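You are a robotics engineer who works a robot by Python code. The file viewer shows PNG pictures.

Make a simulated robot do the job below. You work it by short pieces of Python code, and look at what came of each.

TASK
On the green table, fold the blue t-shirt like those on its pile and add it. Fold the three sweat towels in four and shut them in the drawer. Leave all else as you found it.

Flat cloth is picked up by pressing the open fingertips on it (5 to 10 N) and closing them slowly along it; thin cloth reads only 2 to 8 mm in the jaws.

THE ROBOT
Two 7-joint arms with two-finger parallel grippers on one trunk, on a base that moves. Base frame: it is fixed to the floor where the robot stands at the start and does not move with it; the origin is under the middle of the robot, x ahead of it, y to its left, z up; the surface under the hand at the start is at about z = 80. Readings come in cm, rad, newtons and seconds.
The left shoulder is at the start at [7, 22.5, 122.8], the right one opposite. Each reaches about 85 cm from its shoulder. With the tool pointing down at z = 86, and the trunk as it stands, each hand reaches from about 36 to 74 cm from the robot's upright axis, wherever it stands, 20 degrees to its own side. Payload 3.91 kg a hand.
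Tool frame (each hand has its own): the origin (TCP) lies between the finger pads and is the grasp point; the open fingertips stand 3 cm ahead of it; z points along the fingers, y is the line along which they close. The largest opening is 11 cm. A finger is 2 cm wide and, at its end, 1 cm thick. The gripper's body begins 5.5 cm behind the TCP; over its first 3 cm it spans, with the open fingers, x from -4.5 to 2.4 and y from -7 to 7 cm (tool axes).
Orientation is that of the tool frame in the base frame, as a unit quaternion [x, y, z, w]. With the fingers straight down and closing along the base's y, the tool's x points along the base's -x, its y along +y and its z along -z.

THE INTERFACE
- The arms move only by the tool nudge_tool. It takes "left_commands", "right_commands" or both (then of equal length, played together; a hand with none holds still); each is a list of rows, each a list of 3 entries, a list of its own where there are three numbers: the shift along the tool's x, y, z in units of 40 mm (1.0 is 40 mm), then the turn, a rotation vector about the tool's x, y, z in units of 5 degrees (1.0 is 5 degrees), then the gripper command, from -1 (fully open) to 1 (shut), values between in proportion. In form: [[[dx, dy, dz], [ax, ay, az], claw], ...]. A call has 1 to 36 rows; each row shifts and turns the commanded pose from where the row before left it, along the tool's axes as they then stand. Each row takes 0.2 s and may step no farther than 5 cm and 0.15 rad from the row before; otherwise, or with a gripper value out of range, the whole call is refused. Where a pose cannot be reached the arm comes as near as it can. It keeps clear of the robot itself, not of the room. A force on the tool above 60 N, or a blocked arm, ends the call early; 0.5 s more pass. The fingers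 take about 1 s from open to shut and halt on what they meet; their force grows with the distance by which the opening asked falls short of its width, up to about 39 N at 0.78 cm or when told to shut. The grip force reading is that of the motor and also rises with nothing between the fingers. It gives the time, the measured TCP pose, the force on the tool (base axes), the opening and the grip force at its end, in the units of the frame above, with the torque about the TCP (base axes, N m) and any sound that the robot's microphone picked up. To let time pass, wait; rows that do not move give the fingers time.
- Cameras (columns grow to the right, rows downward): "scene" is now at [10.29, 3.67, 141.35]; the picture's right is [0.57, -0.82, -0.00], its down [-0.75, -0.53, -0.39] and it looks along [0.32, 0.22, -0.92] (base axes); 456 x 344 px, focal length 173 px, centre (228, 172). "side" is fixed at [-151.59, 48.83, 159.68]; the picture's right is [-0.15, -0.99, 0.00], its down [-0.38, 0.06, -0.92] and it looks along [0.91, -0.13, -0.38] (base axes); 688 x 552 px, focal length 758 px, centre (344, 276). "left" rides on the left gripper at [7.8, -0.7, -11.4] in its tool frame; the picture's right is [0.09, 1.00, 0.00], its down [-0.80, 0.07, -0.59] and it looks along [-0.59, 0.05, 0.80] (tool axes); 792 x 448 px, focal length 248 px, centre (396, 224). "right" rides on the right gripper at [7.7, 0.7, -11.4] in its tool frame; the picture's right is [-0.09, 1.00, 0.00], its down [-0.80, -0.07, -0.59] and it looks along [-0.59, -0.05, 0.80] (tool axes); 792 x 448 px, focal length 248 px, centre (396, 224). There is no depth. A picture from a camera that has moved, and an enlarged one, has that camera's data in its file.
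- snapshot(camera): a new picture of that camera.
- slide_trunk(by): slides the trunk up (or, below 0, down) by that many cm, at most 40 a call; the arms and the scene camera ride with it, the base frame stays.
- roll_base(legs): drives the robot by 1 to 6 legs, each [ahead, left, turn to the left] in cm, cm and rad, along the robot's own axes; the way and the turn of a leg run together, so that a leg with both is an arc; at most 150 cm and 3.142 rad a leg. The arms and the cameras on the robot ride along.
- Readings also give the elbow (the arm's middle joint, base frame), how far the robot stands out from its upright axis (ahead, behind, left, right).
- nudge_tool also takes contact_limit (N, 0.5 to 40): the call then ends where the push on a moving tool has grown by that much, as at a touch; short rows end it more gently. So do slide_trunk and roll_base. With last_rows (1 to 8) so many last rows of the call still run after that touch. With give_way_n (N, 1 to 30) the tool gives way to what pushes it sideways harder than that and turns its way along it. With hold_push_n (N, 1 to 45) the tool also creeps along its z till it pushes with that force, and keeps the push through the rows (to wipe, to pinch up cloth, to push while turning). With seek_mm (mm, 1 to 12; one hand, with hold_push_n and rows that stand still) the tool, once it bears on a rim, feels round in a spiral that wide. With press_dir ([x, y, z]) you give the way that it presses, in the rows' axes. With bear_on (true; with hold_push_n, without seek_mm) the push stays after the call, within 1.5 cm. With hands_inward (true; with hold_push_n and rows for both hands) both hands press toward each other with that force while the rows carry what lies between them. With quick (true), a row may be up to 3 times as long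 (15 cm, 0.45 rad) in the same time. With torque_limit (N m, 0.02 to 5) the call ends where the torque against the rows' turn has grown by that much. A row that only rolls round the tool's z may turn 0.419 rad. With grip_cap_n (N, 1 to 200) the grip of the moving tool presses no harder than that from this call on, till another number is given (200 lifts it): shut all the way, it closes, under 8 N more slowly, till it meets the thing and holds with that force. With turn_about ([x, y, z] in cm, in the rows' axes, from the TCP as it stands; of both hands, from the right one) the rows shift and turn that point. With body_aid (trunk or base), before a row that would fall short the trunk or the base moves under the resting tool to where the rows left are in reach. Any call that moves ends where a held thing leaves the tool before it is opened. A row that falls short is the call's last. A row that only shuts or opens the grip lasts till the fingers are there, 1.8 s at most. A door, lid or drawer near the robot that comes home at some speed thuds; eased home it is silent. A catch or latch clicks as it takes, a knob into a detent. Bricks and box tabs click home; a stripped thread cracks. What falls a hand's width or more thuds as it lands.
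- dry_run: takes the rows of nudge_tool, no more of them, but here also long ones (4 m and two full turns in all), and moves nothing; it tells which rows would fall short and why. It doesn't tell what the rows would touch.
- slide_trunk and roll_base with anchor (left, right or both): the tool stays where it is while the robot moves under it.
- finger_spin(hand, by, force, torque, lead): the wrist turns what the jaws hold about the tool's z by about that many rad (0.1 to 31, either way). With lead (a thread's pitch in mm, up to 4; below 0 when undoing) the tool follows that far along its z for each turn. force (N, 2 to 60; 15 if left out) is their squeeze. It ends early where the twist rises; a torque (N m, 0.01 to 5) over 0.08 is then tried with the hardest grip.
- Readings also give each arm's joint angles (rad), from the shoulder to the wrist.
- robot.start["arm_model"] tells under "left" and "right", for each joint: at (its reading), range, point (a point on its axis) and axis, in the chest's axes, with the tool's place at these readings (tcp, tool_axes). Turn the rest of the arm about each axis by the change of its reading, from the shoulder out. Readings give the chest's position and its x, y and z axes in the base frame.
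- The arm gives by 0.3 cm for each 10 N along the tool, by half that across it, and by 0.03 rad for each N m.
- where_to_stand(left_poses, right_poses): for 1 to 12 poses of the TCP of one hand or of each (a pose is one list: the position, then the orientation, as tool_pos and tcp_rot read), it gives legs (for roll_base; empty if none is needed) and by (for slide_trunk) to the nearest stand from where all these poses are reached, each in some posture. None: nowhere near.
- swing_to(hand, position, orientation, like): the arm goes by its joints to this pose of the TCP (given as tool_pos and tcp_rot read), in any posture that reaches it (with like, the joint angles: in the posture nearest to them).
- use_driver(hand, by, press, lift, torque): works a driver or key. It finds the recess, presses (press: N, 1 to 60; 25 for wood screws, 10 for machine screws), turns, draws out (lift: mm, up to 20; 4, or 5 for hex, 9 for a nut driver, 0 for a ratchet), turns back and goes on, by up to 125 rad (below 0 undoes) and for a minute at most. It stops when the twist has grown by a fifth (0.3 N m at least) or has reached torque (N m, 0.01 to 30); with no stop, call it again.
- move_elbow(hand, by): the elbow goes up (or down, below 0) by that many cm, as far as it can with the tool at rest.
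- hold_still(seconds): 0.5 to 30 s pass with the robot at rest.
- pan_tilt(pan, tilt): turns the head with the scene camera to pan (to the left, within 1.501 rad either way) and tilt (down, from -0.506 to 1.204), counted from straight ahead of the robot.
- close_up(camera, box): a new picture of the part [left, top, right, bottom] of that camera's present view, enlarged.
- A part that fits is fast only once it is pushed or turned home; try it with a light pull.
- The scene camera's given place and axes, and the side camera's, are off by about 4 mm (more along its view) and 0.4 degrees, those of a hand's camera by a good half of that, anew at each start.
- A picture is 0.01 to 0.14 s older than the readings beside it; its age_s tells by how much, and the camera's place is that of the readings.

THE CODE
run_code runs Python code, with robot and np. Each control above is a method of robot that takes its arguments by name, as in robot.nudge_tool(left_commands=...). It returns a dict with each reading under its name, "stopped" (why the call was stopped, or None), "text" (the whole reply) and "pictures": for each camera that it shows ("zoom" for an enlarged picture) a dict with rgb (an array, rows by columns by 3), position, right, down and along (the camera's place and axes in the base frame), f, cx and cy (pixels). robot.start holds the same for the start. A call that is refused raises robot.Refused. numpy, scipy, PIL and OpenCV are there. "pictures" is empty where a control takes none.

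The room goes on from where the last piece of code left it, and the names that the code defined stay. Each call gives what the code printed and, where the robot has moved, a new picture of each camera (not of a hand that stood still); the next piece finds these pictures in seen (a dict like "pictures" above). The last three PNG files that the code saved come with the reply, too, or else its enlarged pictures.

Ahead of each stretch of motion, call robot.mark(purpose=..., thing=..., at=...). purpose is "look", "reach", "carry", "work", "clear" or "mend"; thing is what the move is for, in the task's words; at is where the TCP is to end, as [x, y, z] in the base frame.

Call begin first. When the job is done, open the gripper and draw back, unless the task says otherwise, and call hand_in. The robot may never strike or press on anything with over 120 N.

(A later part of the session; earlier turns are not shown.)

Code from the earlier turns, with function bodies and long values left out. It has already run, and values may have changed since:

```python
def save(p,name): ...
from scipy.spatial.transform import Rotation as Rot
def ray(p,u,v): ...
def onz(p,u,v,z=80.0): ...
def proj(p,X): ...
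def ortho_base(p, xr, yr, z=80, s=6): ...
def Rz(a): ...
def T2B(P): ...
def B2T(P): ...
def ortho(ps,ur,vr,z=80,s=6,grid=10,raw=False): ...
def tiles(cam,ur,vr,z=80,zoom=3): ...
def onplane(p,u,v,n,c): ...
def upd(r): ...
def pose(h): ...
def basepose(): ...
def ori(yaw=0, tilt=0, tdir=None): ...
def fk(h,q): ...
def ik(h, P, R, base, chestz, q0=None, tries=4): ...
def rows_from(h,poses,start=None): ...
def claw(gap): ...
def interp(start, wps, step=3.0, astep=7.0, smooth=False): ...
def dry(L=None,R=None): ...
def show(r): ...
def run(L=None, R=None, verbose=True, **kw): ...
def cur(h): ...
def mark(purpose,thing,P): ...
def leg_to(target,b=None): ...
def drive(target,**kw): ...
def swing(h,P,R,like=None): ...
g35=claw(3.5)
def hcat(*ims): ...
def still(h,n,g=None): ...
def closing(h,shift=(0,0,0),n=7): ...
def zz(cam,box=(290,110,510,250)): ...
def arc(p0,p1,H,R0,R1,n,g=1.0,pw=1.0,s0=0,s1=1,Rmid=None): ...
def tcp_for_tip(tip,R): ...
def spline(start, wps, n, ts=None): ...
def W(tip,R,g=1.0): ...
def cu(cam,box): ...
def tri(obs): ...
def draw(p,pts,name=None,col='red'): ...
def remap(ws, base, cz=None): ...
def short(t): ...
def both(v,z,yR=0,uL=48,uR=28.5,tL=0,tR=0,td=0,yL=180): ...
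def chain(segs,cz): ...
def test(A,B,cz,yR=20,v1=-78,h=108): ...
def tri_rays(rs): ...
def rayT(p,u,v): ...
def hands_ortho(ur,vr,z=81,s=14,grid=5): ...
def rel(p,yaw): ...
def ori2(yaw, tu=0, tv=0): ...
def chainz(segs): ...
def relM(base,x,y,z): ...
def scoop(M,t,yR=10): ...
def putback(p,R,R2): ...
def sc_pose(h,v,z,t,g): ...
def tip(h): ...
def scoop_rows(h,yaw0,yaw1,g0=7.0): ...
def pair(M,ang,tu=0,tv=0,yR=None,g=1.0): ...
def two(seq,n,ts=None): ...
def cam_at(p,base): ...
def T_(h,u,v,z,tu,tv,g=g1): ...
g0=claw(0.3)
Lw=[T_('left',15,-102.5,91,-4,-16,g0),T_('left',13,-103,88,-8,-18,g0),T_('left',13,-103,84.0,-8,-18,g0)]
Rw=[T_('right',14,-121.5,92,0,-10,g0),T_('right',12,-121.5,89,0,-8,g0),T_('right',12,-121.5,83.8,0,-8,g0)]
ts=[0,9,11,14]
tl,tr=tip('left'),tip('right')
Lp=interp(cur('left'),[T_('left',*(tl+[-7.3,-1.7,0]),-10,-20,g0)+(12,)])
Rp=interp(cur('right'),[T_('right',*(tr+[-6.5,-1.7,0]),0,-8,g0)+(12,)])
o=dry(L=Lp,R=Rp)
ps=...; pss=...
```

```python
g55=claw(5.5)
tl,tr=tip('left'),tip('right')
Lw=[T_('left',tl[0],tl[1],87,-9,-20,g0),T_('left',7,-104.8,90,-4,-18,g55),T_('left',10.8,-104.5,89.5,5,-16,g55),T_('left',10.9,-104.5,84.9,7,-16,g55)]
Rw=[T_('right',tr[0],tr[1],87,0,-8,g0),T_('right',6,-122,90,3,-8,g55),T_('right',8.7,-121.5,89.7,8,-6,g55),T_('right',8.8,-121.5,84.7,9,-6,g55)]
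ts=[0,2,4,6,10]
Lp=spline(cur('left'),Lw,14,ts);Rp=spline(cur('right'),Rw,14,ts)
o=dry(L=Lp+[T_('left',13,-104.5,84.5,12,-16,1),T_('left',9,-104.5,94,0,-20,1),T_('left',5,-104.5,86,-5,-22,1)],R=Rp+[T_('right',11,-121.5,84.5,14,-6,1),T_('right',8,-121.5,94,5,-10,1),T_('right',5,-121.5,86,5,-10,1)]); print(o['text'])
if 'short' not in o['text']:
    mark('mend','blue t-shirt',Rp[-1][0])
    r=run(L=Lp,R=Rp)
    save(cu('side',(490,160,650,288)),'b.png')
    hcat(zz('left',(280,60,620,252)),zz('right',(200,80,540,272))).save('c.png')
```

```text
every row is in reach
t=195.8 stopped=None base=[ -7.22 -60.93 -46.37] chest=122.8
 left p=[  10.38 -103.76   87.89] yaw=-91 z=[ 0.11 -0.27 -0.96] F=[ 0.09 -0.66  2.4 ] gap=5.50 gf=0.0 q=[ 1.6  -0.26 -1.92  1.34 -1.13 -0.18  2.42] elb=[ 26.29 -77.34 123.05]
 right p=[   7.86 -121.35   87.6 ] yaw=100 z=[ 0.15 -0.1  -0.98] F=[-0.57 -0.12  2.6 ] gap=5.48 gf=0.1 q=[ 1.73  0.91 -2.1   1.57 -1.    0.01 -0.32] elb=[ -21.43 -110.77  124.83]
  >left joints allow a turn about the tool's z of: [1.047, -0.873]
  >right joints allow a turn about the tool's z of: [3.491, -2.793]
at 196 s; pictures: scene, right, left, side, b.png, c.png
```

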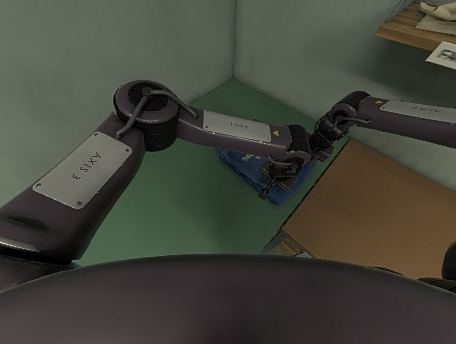

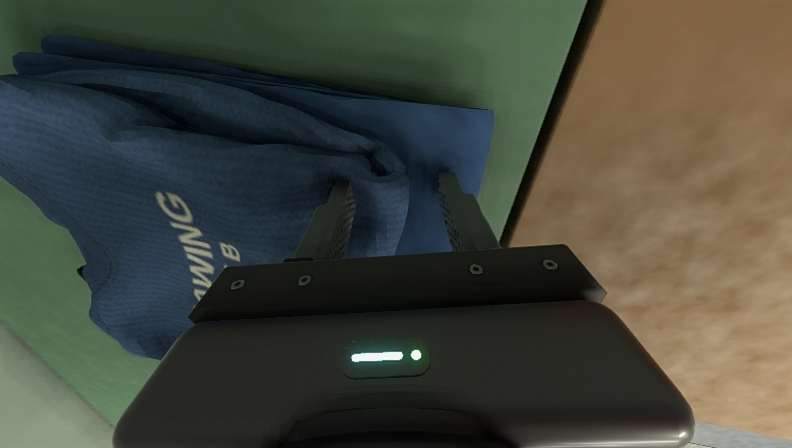

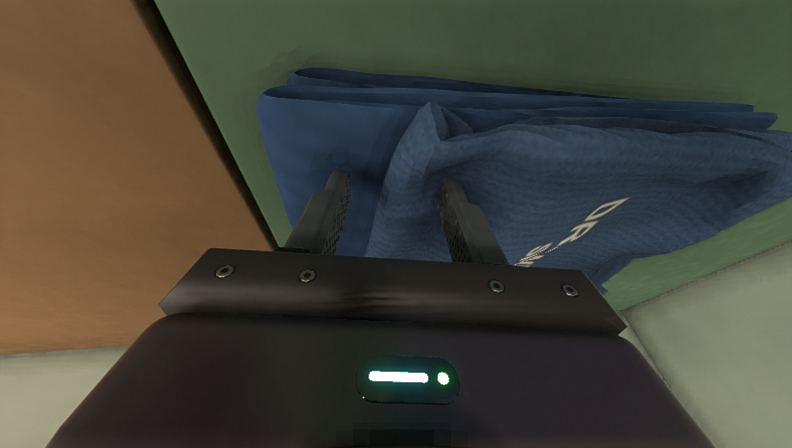

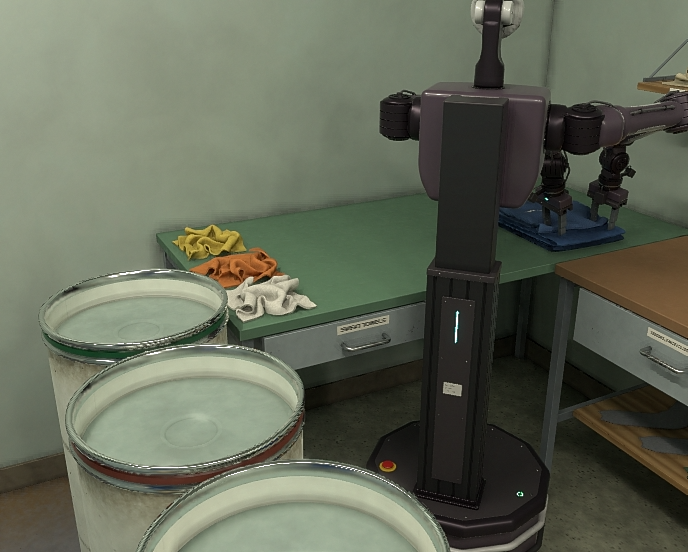

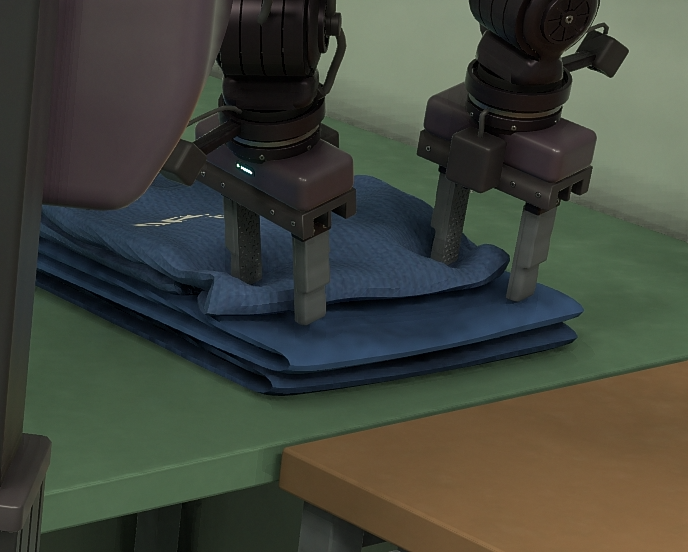

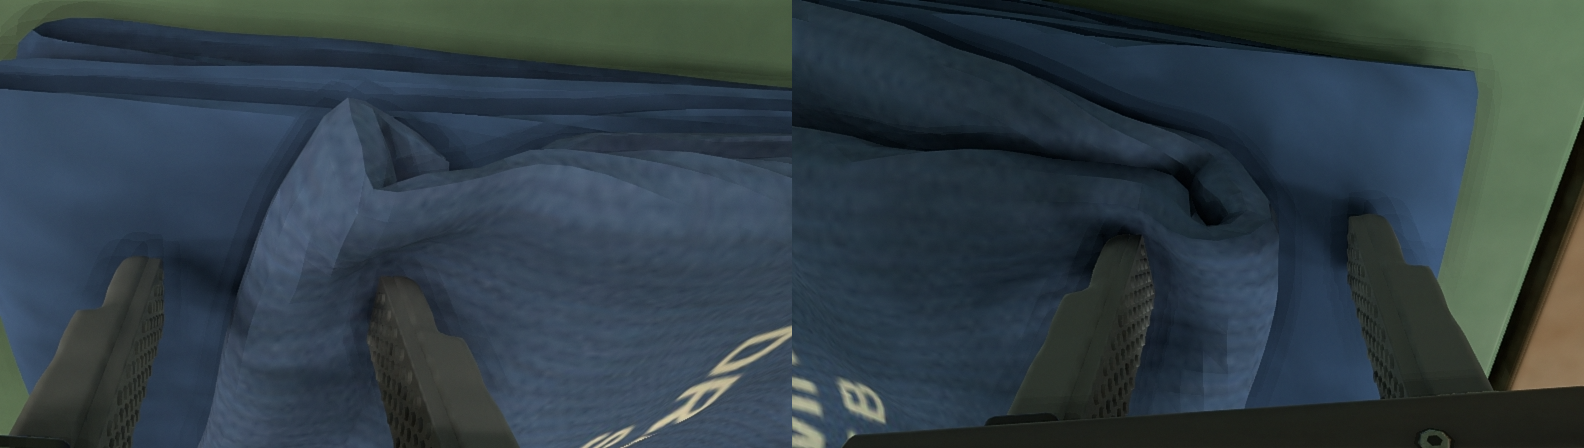

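```python
def scoop_u(h,tu0,tu1,tv,g0=5.5):
    t0=tip(h); uin=t0[0]+g0/2; gaps=list(np.linspace(g0,1.9,6)[1:])
    geo=[g0,g0]+gaps+[1.2]; cl=[claw(x) for x in gaps]+[1.0,1.0,1.0]; rows=[]
    for k,(ga,c) in enumerate(zip(geo,cl)):
        s=(k+1)/len(geo); rows.append(T_(h,uin-ga/2,t0[1],t0[2]-0.05*s,tu0+(tu1-tu0)*s,tv,c))
    return rows+[rows[-1]]*2
Lp=scoop_u('left',7,12,-16);Rp=scoop_u('right',9,16,-6)
o=dry(L=Lp,R=Rp); print(o['text'])
if 'short' not in o['text']:
    r=run(L=Lp,R=Rp)
    hcat(zz('left',(280,60,620,252)),zz('right',(200,80,540,272))).save('c.png')
    if min(r['left_finger_gap'],r['right_finger_gap'])>0.3:
        Lp=spline(cur('left'),[T_('left',12,-104.5,88,10,-16,1),T_('left',8.5,-104.5,91,4,-19,1)],7)
        Rp=spline(cur('right'),[T_('right',10.3,-121.7,88,16,-8,1),T_('right',8,-121.9,91,16,-10,1)],7)
        o=dry(L=Lp,R=Rp); print(o['text'])
        if 'short' not in o['text']:
            r=run(L=Lp,R=Rp)
            save(cu('side',(490,160,650,288)),'b.png')
            hands_ortho((0,46),(-132,-94),z=85.3,s=16).save('a.png')
```

```text
every row is in reach
t=198.1 stopped=None base=[ -7.23 -60.94 -46.37] chest=122.8
 left p=[  12.   -103.59   87.88] yaw=-92 z=[ 0.2  -0.26 -0.94] F=[-1.58  0.64  5.2 ] gap=0.67 gf=31.6 q=[ 1.61 -0.29 -1.94  1.32 -1.18 -0.21  2.43] elb=[ 25.85 -77.64 123.03]
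 right p=[   9.7  -121.12   87.55] yaw=99 z=[ 0.27 -0.1  -0.96] F=[-3.69  1.25  7.6 ] gap=0.72 gf=28.9 q=[ 1.7   0.95 -2.07  1.59 -0.89  0.01 -0.34] elb=[ -22.73 -110.79  124.38]
  >left joints allow a turn about the tool's z of: [0.873, -0.698]
  >right joints allow a turn about the tool's z of: [3.491, -2.793]
every row is in reach
t=200.8 stopped=None base=[ -7.22 -60.93 -46.37] chest=122.8
 left p=[   8.59 -103.49   93.6 ] yaw=-90 z=[ 0.07 -0.33 -0.94] F=[-0.29 -0.54 -0.1 ] gap=0.67 gf=30.0 q=[ 1.68 -0.21 -1.8   1.48 -1.19 -0.19  2.5 ] elb=[ 27.59 -76.51 125.61]
 right p=[   7.18 -121.41   93.41] yaw=98 z=[ 0.27 -0.18 -0.95] F=[ 0.13  0.7  -0.9 ] gap=0.71 gf=27.4 q=[ 1.83  1.1  -2.03  1.76 -1.02 -0.06 -0.34] elb=[ -27.3  -109.94  125.67]
  >left joints allow a turn about the tool's z of: [1.745, -0.698]
  >right joints allow a turn about the tool's z of: [3.316, -2.793]
at 201 s; pictures: scene, right, left, side, c.png, b.png, a.png
```

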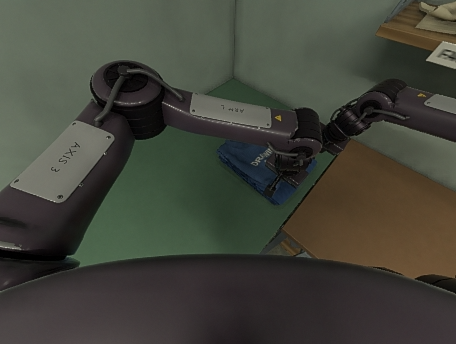

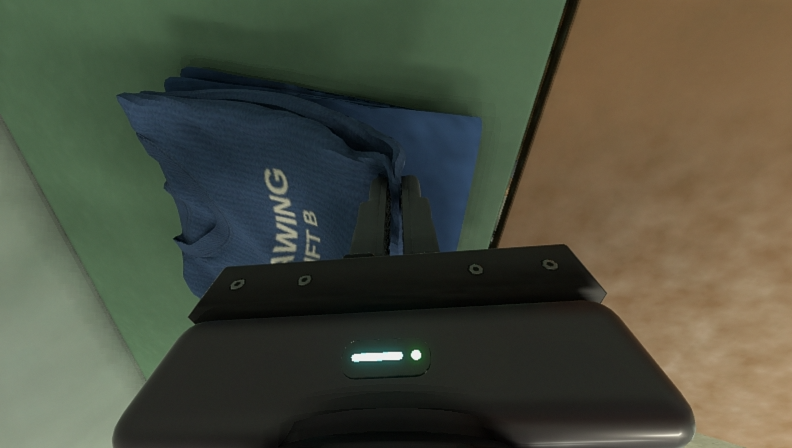

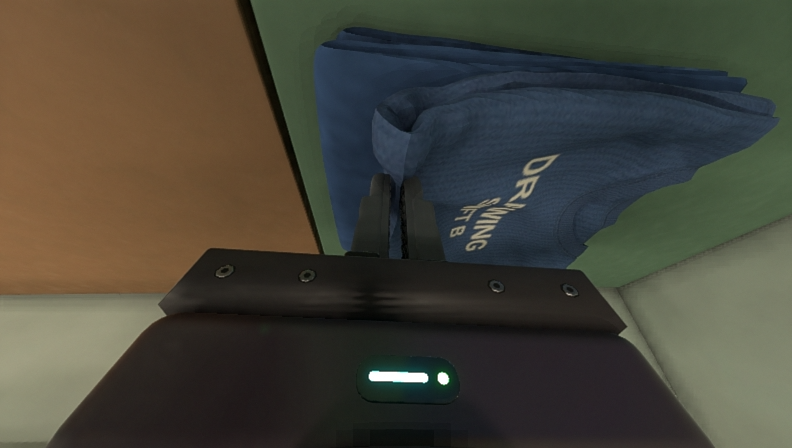

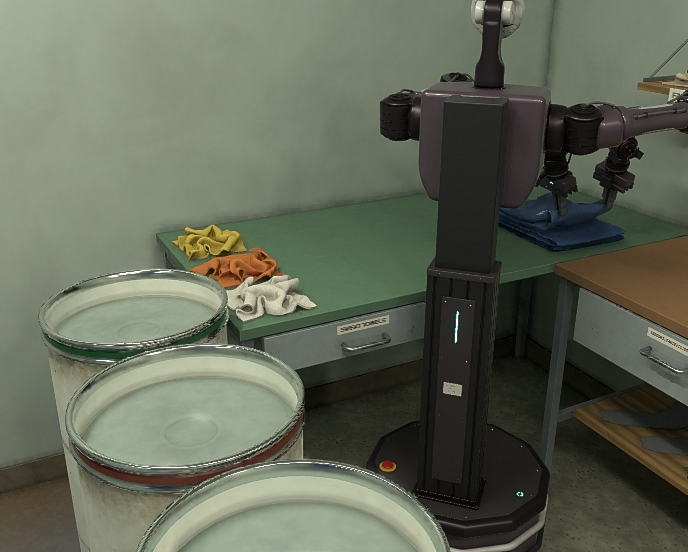

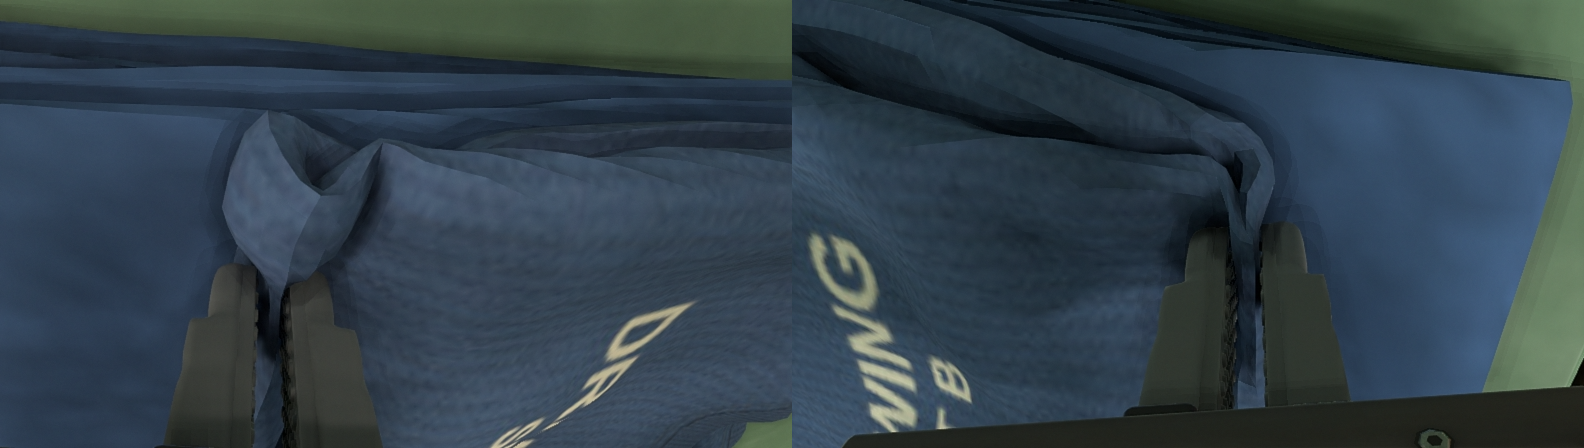

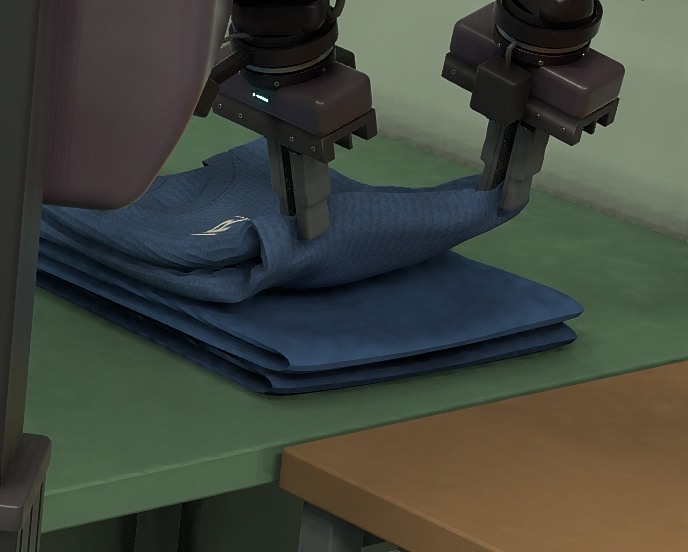

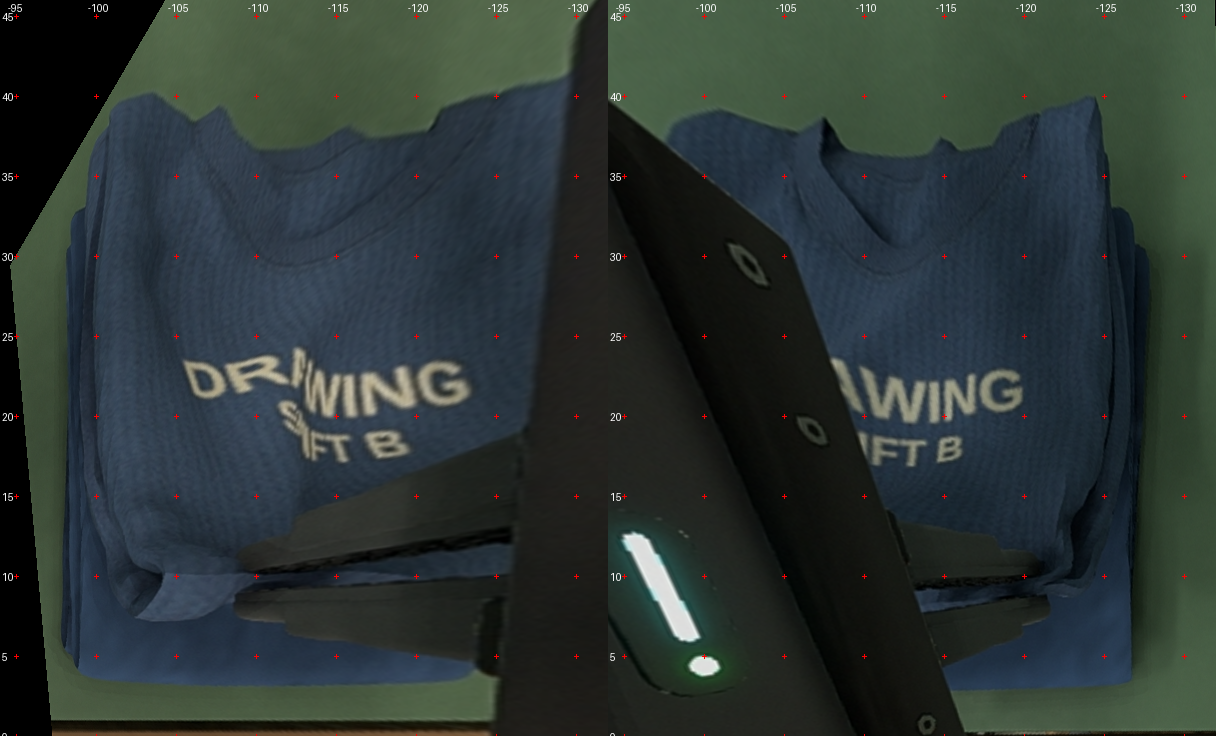

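```python
Lp=spline(cur('left'),[T_('left',5,-104.0,89,-3,-21,1),T_('left',4.0,-103.7,86.0,-4,-22,1)],8)
Rp=spline(cur('right'),[T_('right',4.7,-122.3,89,16,-10,1),T_('right',3.7,-122.6,86.0,16,-10,1)],8)
o=dry(L=Lp,R=Rp); print(o['text'])
if 'short' not in o['text']:
    r=run(L=Lp,R=Rp)
    save(cu('side',(490,160,650,288)),'b.png')
    hands_ortho((-2,46),(-132,-94),z=85.6,s=16).save('a.png')
```

```text
every row is in reach
t=202.9 stopped=None base=[ -7.22 -60.93 -46.37] chest=122.8
 left p=[   4.24 -102.64   88.8 ] yaw=-89 z=[-0.06 -0.38 -0.92] F=[-0.36 -2.31  1.3 ] gap=0.67 gf=30.2 q=[ 1.55 -0.2  -1.86  1.51 -1.   -0.28  2.48] elb=[ 28.29 -76.36 121.82]
 right p=[   2.91 -122.18   88.96] yaw=99 z=[ 0.28 -0.16 -0.95] F=[ 1.06  3.13 -0.3 ] gap=0.71 gf=27.5 q=[ 1.77  1.2  -2.11  1.76 -0.89 -0.08 -0.46] elb=[ -30.01 -108.81  124.76]
  >left joints allow a turn about the tool's z of: [1.571, -1.047]
  >right joints allow a turn about the tool's z of: [3.491, -2.618]
at 203 s; pictures: scene, right, left, side, b.png, a.png
```

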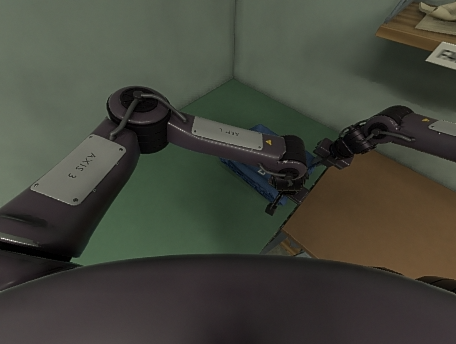

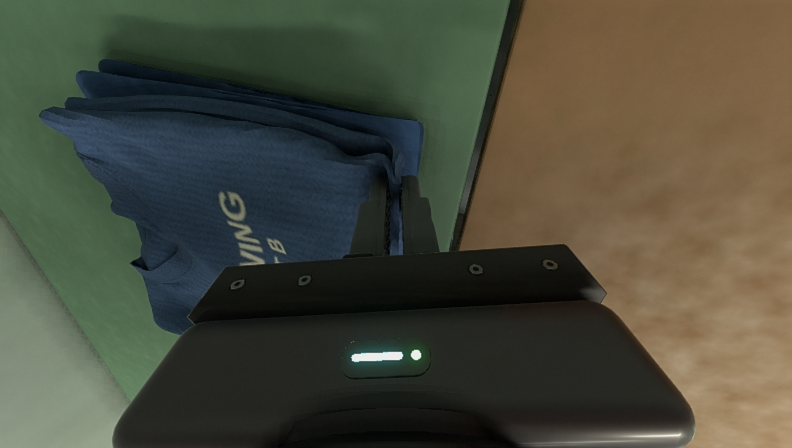

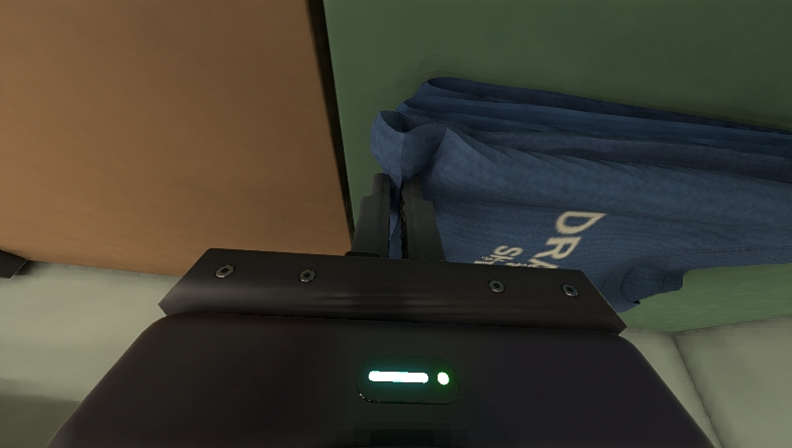

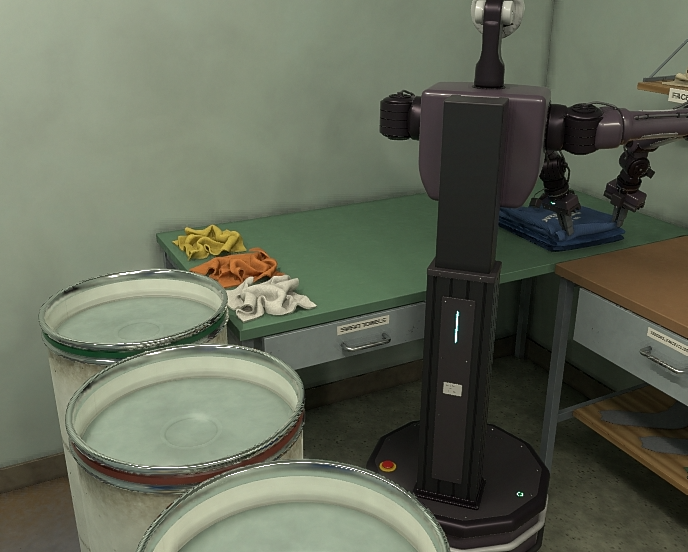

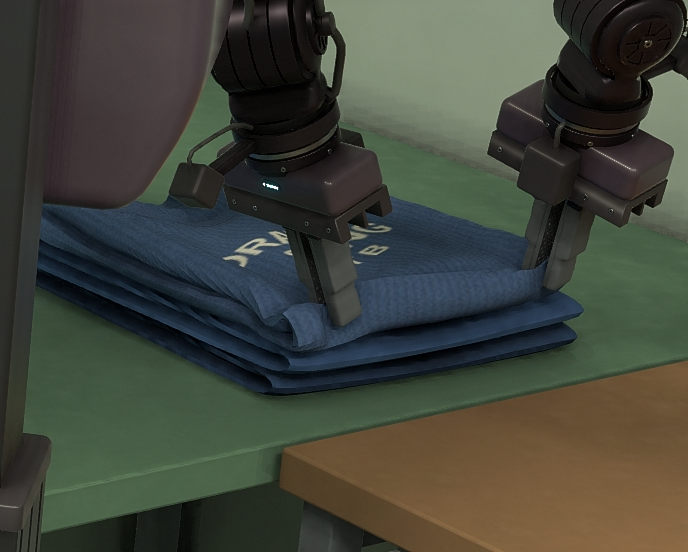

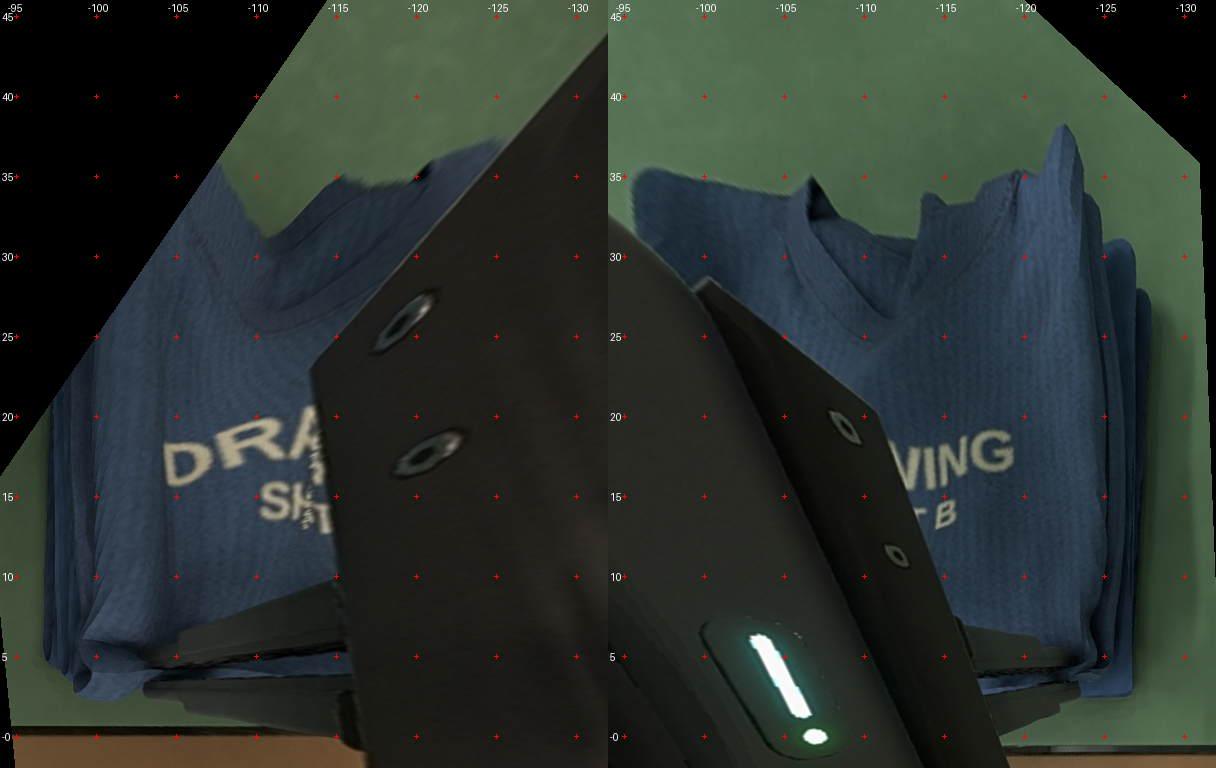

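```python
Lp=interp(cur('left'),[T_('left',3.9,-103.8,86.2,-5,-22,g35)+(2,),T_('left',3.0,-103.8,86.5,-7,-22,g35)+(2,),T_('left',4,-103,93,-7,-22,g35)+(3,),T_('left',17,-88,96,0,-10,g35)+(7,)])
Rp=interp(cur('right'),[T_('right',3.6,-122.5,86.2,16,-10,g35)+(2,),T_('right',2.6,-122.5,86.5,14,-10,g35)+(2,),T_('right',3,-121.5,93,10,-10,g35)+(3,),T_('right',10,-112,99,5,-10,g35)+(7,)])
o=dry(L=Lp,R=Rp); print(o['text'])
if 'short' not in o['text']:
    mark('clear','blue t-shirt',Rp[-1][0])
    r=run(L=Lp,R=Rp)
    save(cu('side',(490,160,650,288)),'b.png')
    ps=tiles('scene',(-3,45),(-133,-92),zoom=5)
    hcat(ortho(ps,(-4,44),(-134,-92),s=14,grid=5,z=85.5),hands_ortho((-4,44),(-134,-92),z=85.5,s=14)).save('a.png')
```

```text
every row is in reach
t=206.8 stopped=None base=[ -7.22 -60.93 -46.37] chest=122.6
 left p=[ 17.2  -87.51  98.82] yaw=-90 z=[-0.   -0.17 -0.98] F=[-0.25 -0.13  0.1 ] gap=3.56 gf=0.1 q=[ 1.9   0.32 -1.79  2.11 -1.22  0.06  2.6 ] elb=[ 38.51 -65.01 131.7 ]
 right p=[  10.11 -111.38  101.98] yaw=99 z=[ 0.09 -0.17 -0.98] F=[ 0.19 -0.06 -0.4 ] gap=3.52 gf=0.1 q=[ 2.12  0.82 -2.08  1.95 -1.31  0.11  0.1 ] elb=[ -20.4  -109.09  133.23]
  >left joints allow a turn about the tool's z of: [5.934, -0.349]
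  >right joints allow a turn about the tool's z of: [2.793, -3.142]
at 207 s; pictures: scene, right, left, side, b.png, a.png
```

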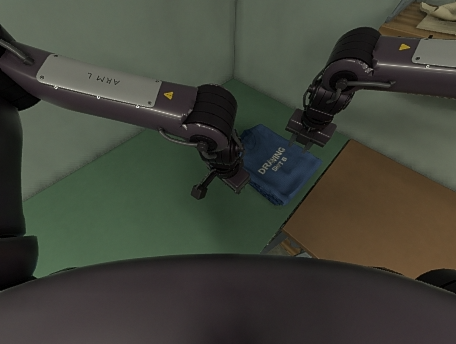

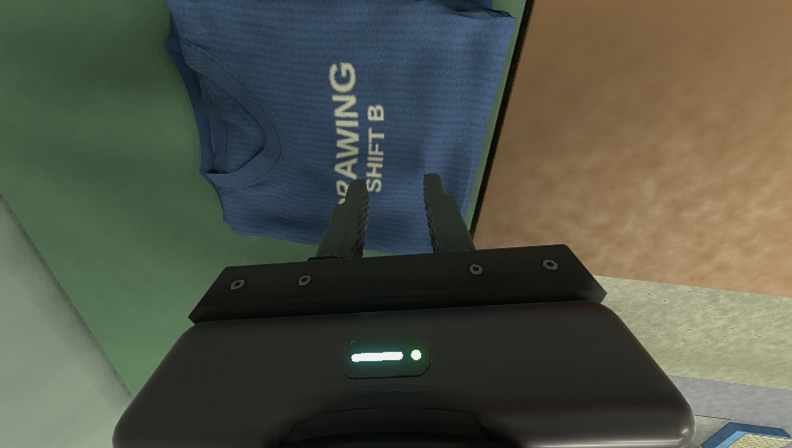

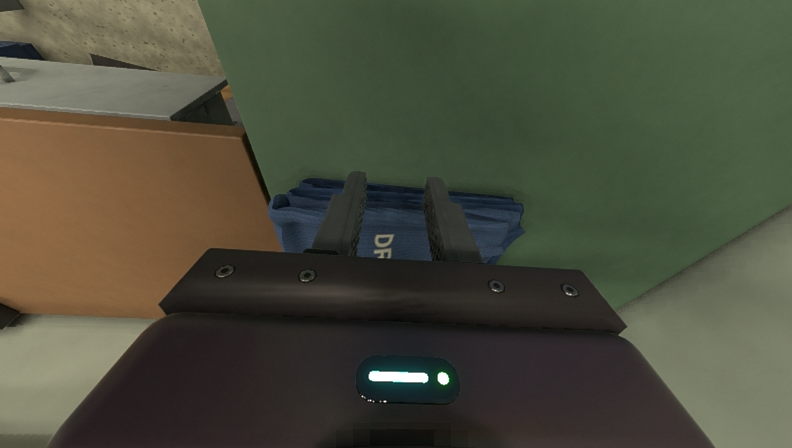

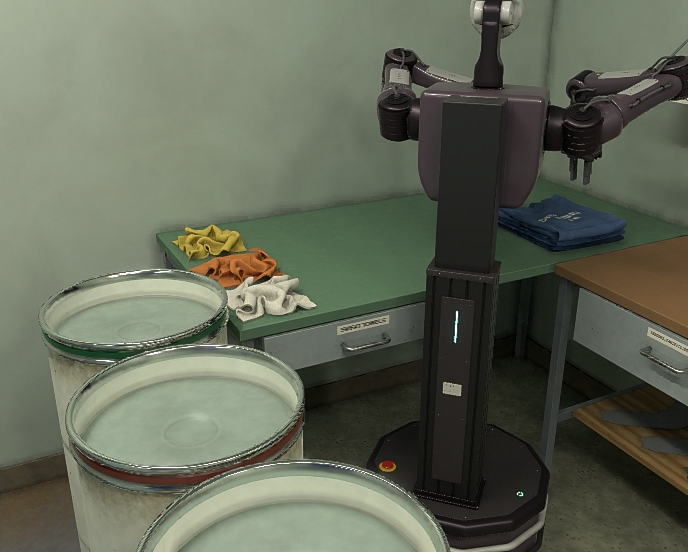

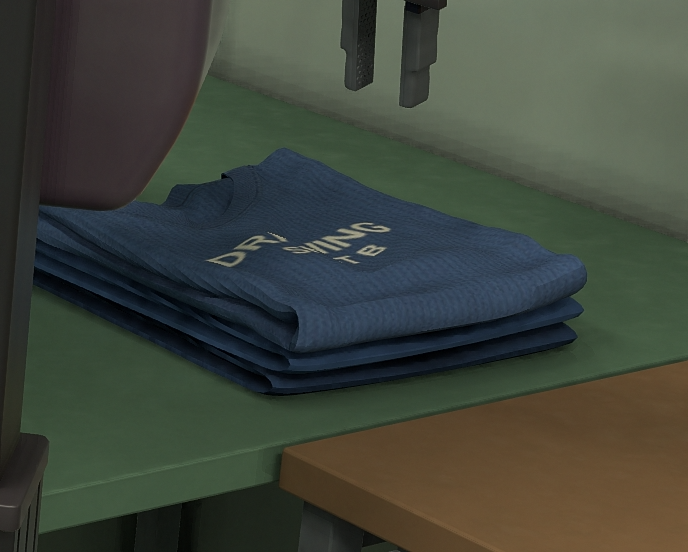

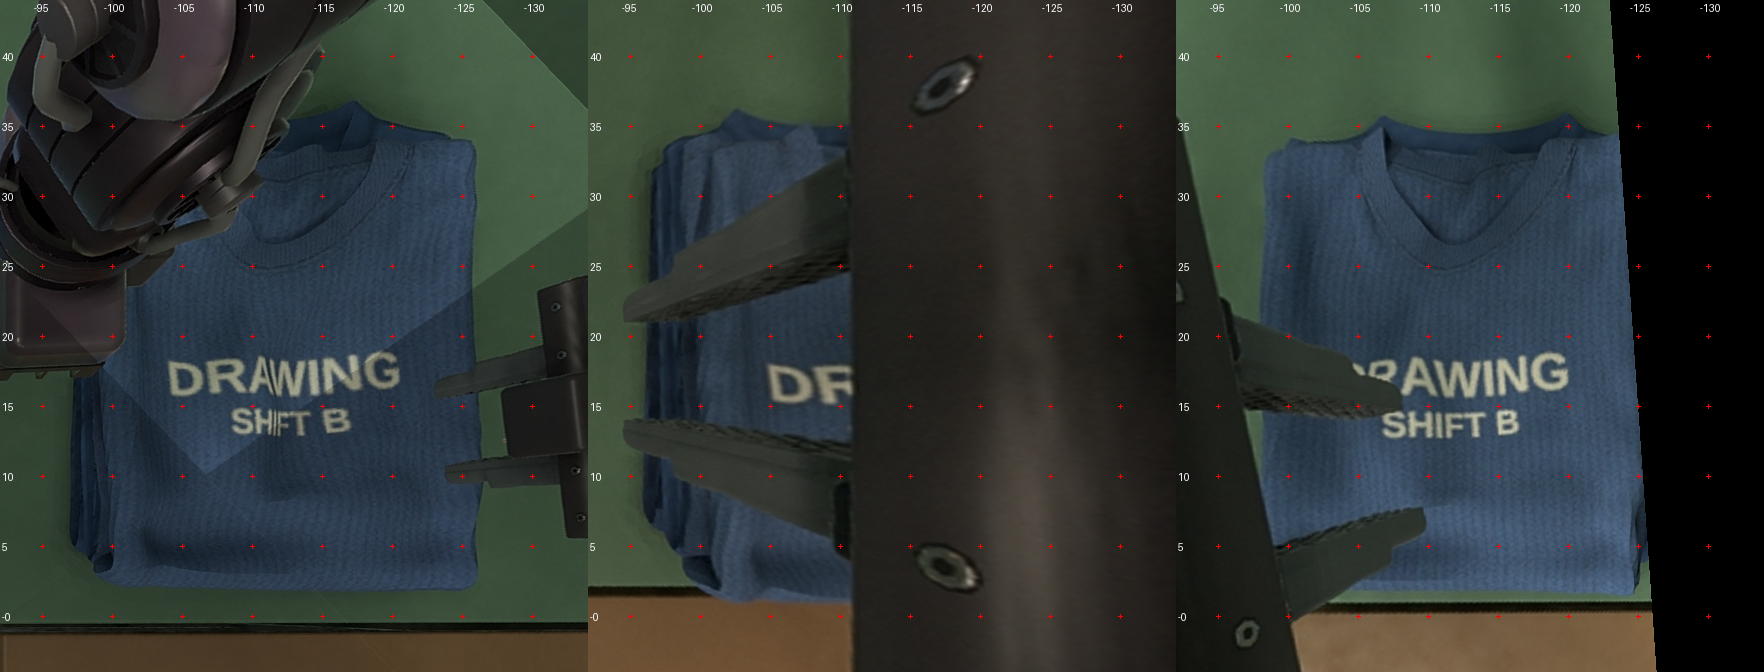

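```python
mark('reach','sweat towel (white)',(4,-19,90))
r=drive((-26,-42,40))
ps=tiles('scene',(-3,70),(-26,6),zoom=5)
ortho(ps,(-4,46),(-28,8),s=18,grid=5,z=80.4).save('a.png')
save(cu('side',(215,265,325,335)),'b.png')
```

```text
t=210.7 stopped=None base=[-25.75 -40.97  38.54] chest=122.7
 left p=[  3.4  -19.31  98.94] yaw=-6 z=[ 0.17 -0.02 -0.98] F=[-0.82 -0.25 -0.3 ] gap=3.56 gf=0.0 q=[ 1.9   0.32 -1.79  2.1  -1.22  0.06  2.6 ] elb=[-17.44   3.66 131.47]
 right p=[ 26.38 -28.66 101.91] yaw=-176 z=[ 0.18  0.07 -0.98] F=[-0.91  0.73 -0.4 ] gap=3.52 gf=0.0 q=[ 2.12  0.82 -2.08  1.95 -1.31  0.11  0.1 ] elb=[ 21.62 -58.69 133.39]
  >cut short: leg 1
at 211 s; pictures: scene, right, left, side, a.png, b.png
```

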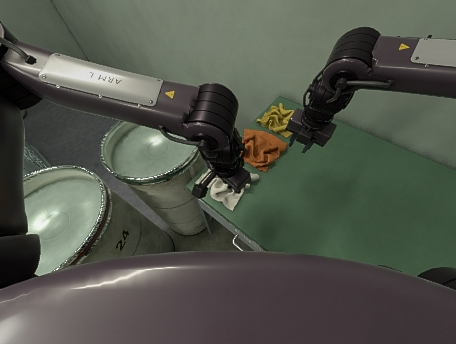

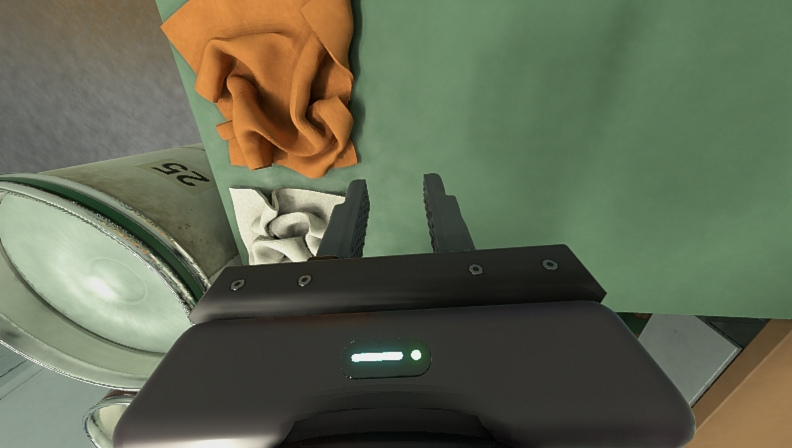

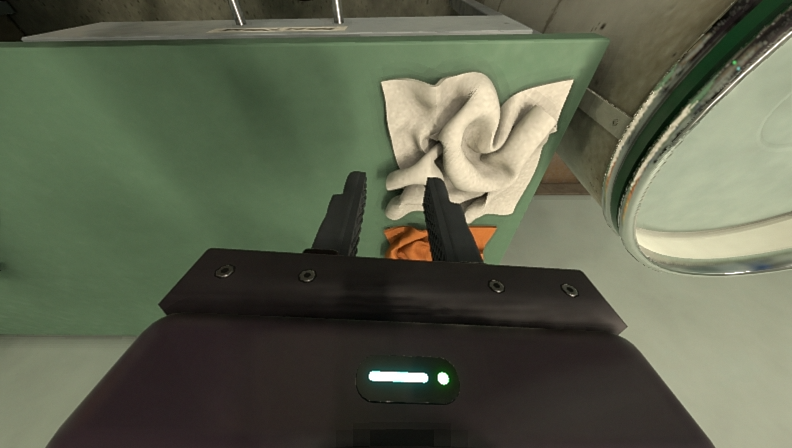

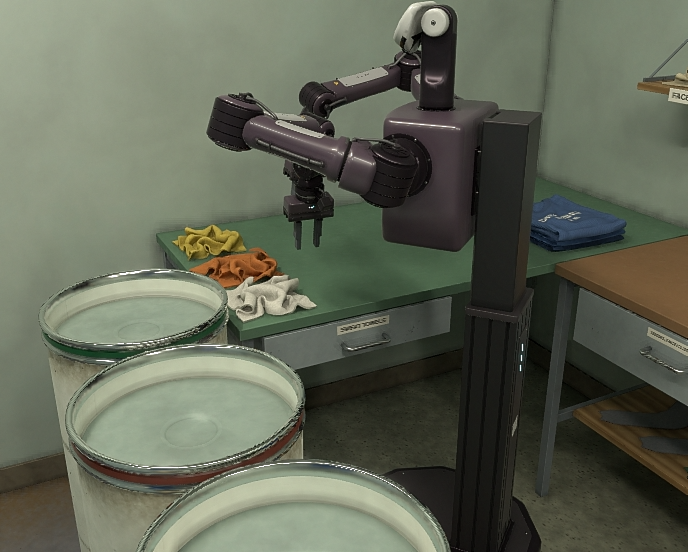

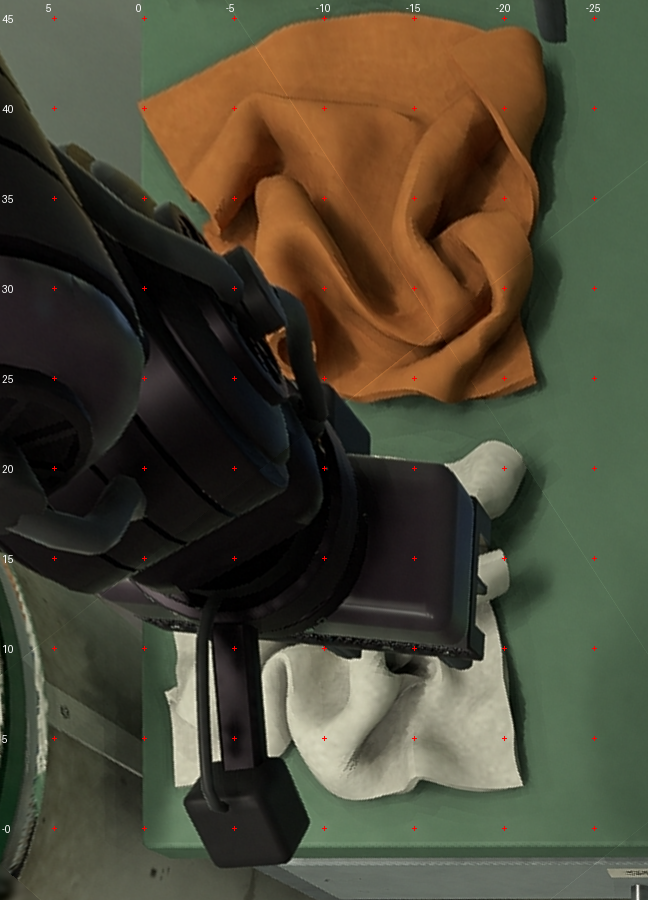

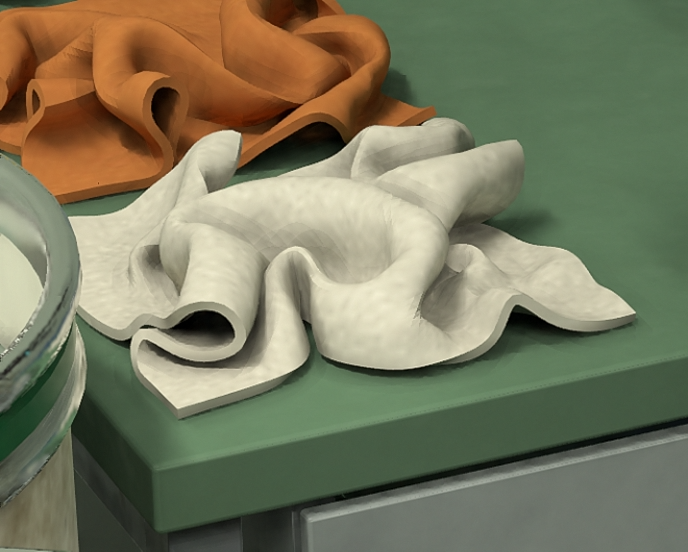

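```python
print(r['text']); print(r.keys())
pl=robot.snapshot(camera='left')['pictures']['left']; pr=robot.snapshot(camera='right')['pictures']['right']; sc=robot.snapshot(camera='scene')['pictures']['scene']; sd=robot.snapshot(camera='side')['pictures']['side']
zl=cu('left',(360,55,620,230))
ortho([pl,zl],(-3,24),(-25,3),s=28,grid=2,z=80.4).save('a.png')
for z in(84,86,88,90):
    print(z,B2T(onz(pl,606,200,z)),B2T(onz(sc,199,165,z)),B2T(onz(sd,229,300,z)))
save(cu('side',(360,440,580,552)),'b.png')
```

```text
time: 210.7
left_tool_pos: [19.41, 32.3, 98.94]
left_tcp_rot: [-0.113, 0.99, 0.009, 0.087]
left_ft_force: [-0.7, -0.5, -0.3]
left_ft_torque: [-0.02, -0.04, 0.0]
left_finger_gap: 3.56
left_finger_force: 0.0
left_joint angles: [1.899, 0.318, -1.787, 2.105, -1.222, 0.061, 2.595]
left_elbow: [-7.69, 47.38, 131.47]
right_tool_pos: [44.18, 30.81, 101.91]
right_tcp_rot: [0.975, 0.199, 0.087, -0.045]
right_ft_force: [-1.1, 0.4, -0.4]
right_ft_torque: [-0.04, -0.04, 0.02]
right_finger_gap: 3.52
right_finger_force: 0.0
right_joint angles: [2.117, 0.817, -2.075, 1.948, -1.312, 0.11, 0.099]
right_elbow: [49.3, 0.84, 133.39]
trunk travel left (down, up): [-72.3, 21.7]
robot x, y, heading: [-1.26, 2.44, 0.999]
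stands out: [55.0, 26.5, 36.5, 50.8]
chest position: [-1.12, 2.65, 122.74]
chest axes: [[0.545, 0.8385, -0.0034], [-0.8385, 0.545, 0.0003], [0.0021, 0.0027, 1.0]]
head pan, tilt: [0.002, 1.002]
cut short: leg 1
dict_keys(['stopped', 'text', 'time', 'left_tool_pos', 'left_tcp_rot', 'left_ft_force', 'left_ft_torque', 'left_finger_gap', 'left_finger_force', 'left_joint angles', 'left_elbow', 'right_tool_pos', 'right_tcp_rot', 'right_ft_force', 'right_ft_torque', 'right_finger_gap', 'right_finger_force', 'right_joint angles', 'right_elbow', 'trunk travel left (down, up)', 'robot x, y, heading', 'stands out', 'chest position', 'chest axes', 'head pan, tilt', 'cut short', 'pictures'])
84 [15.21  7.21 84.  ] [ 8.25  0.97 84.  ] [ 7.8  -0.04 84.  ]
86 [13.49  5.08 86.  ] [ 7.41 -0.21 86.  ] [ 3.55  1.31 86.  ]
88 [11.76  2.96 88.  ] [ 6.58 -1.39 88.  ] [-0.71  2.66 88.  ]
90 [10.04  0.84 90.  ] [ 5.75 -2.57 90.  ] [-4.97  4.02 90.  ]
at 211 s; pictures: a.png, b.png
```

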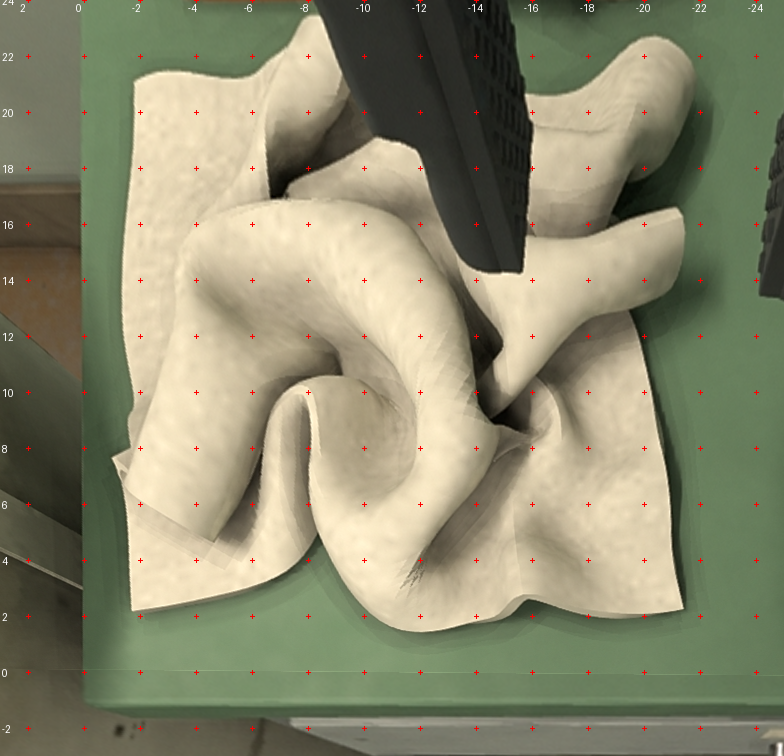

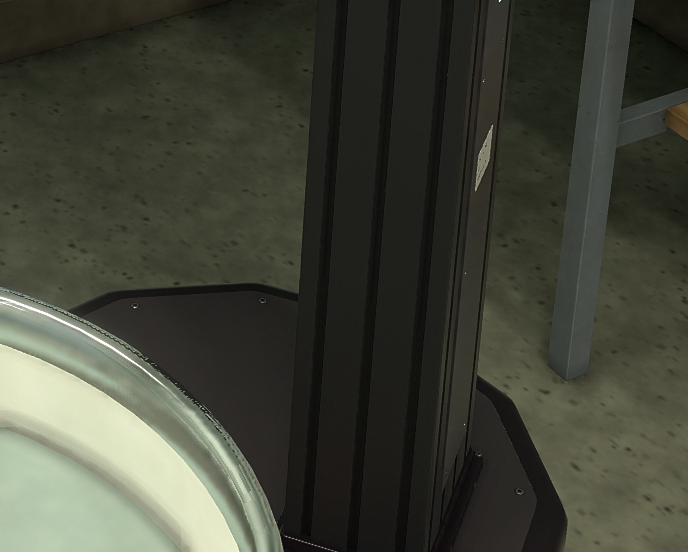

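```python
def TT(h,P,head=0,tilt=0,g=1.0,side=0):
    # closing along heading 'head'; camera on the hand's own outer side; fingers lean by tilt toward head, by side toward head+90
    R=Rot.from_euler('z',head,degrees=True)*ori2(270 if h=='left' else 90,tilt,side)
    return W(P,R,g)
def hv(a): return np.array([np.cos(np.radians(a)),np.sin(np.radians(a)),0])
def corner_pose(h,inner,head,z,gap=3.5,tilt=4):
    return TT(h,np.array([inner[0],inner[1],z])-hv(head)*gap/2,head,tilt,claw(gap))
cL,hL=(4.6,-3.0),6; cR,hR=(4.7,-20.0),4
Lp=spline(cur('left'),[corner_pose('left',cL,hL,91),corner_pose('left',cL,hL,85.5)],15,[0,11,15])
Rp=spline(cur('right'),[TT('right',(10,-24,95),25,4,g35),corner_pose('right',cR,hR,89),corner_pose('right',cR,hR,85.5)],15,[0,8,13,15])
o=dry(L=Lp+[corner_pose('left',cL,hL,80)],R=Rp+[corner_pose('right',cR,hR,80)]); print(o['text'])
if 'short' not in o['text']:
    mark('reach','sweat towel (white)',corner_pose('right',cR,hR,80.2)[0])
    r=run(L=Lp,R=Rp)
    pl=robot.snapshot(camera='left')['pictures']['left']; pr=robot.snapshot(camera='right')['pictures']['right']
    hcat(ortho(pl,(-2,14),(-12,4),s=36,grid=2,z=80.35),ortho(pr,(-2,14),(-27,-11),s=36,grid=2,z=80.35)).save('a.png')
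```

```text
every row is in reach
Traceback (most recent call last):
  File "code77", line 15, in <module>
    r=run(L=Lp,R=Rp)
  File "code8", line 21, in run
    r=upd(robot.nudge_tool(**a,**kw))
          ~~~~~~~~~~~~~~~~^^^^^^^^^^
Refused: row 1 steps farther than a row can; nothing moved
at 211 s; pictures: scene, side
```

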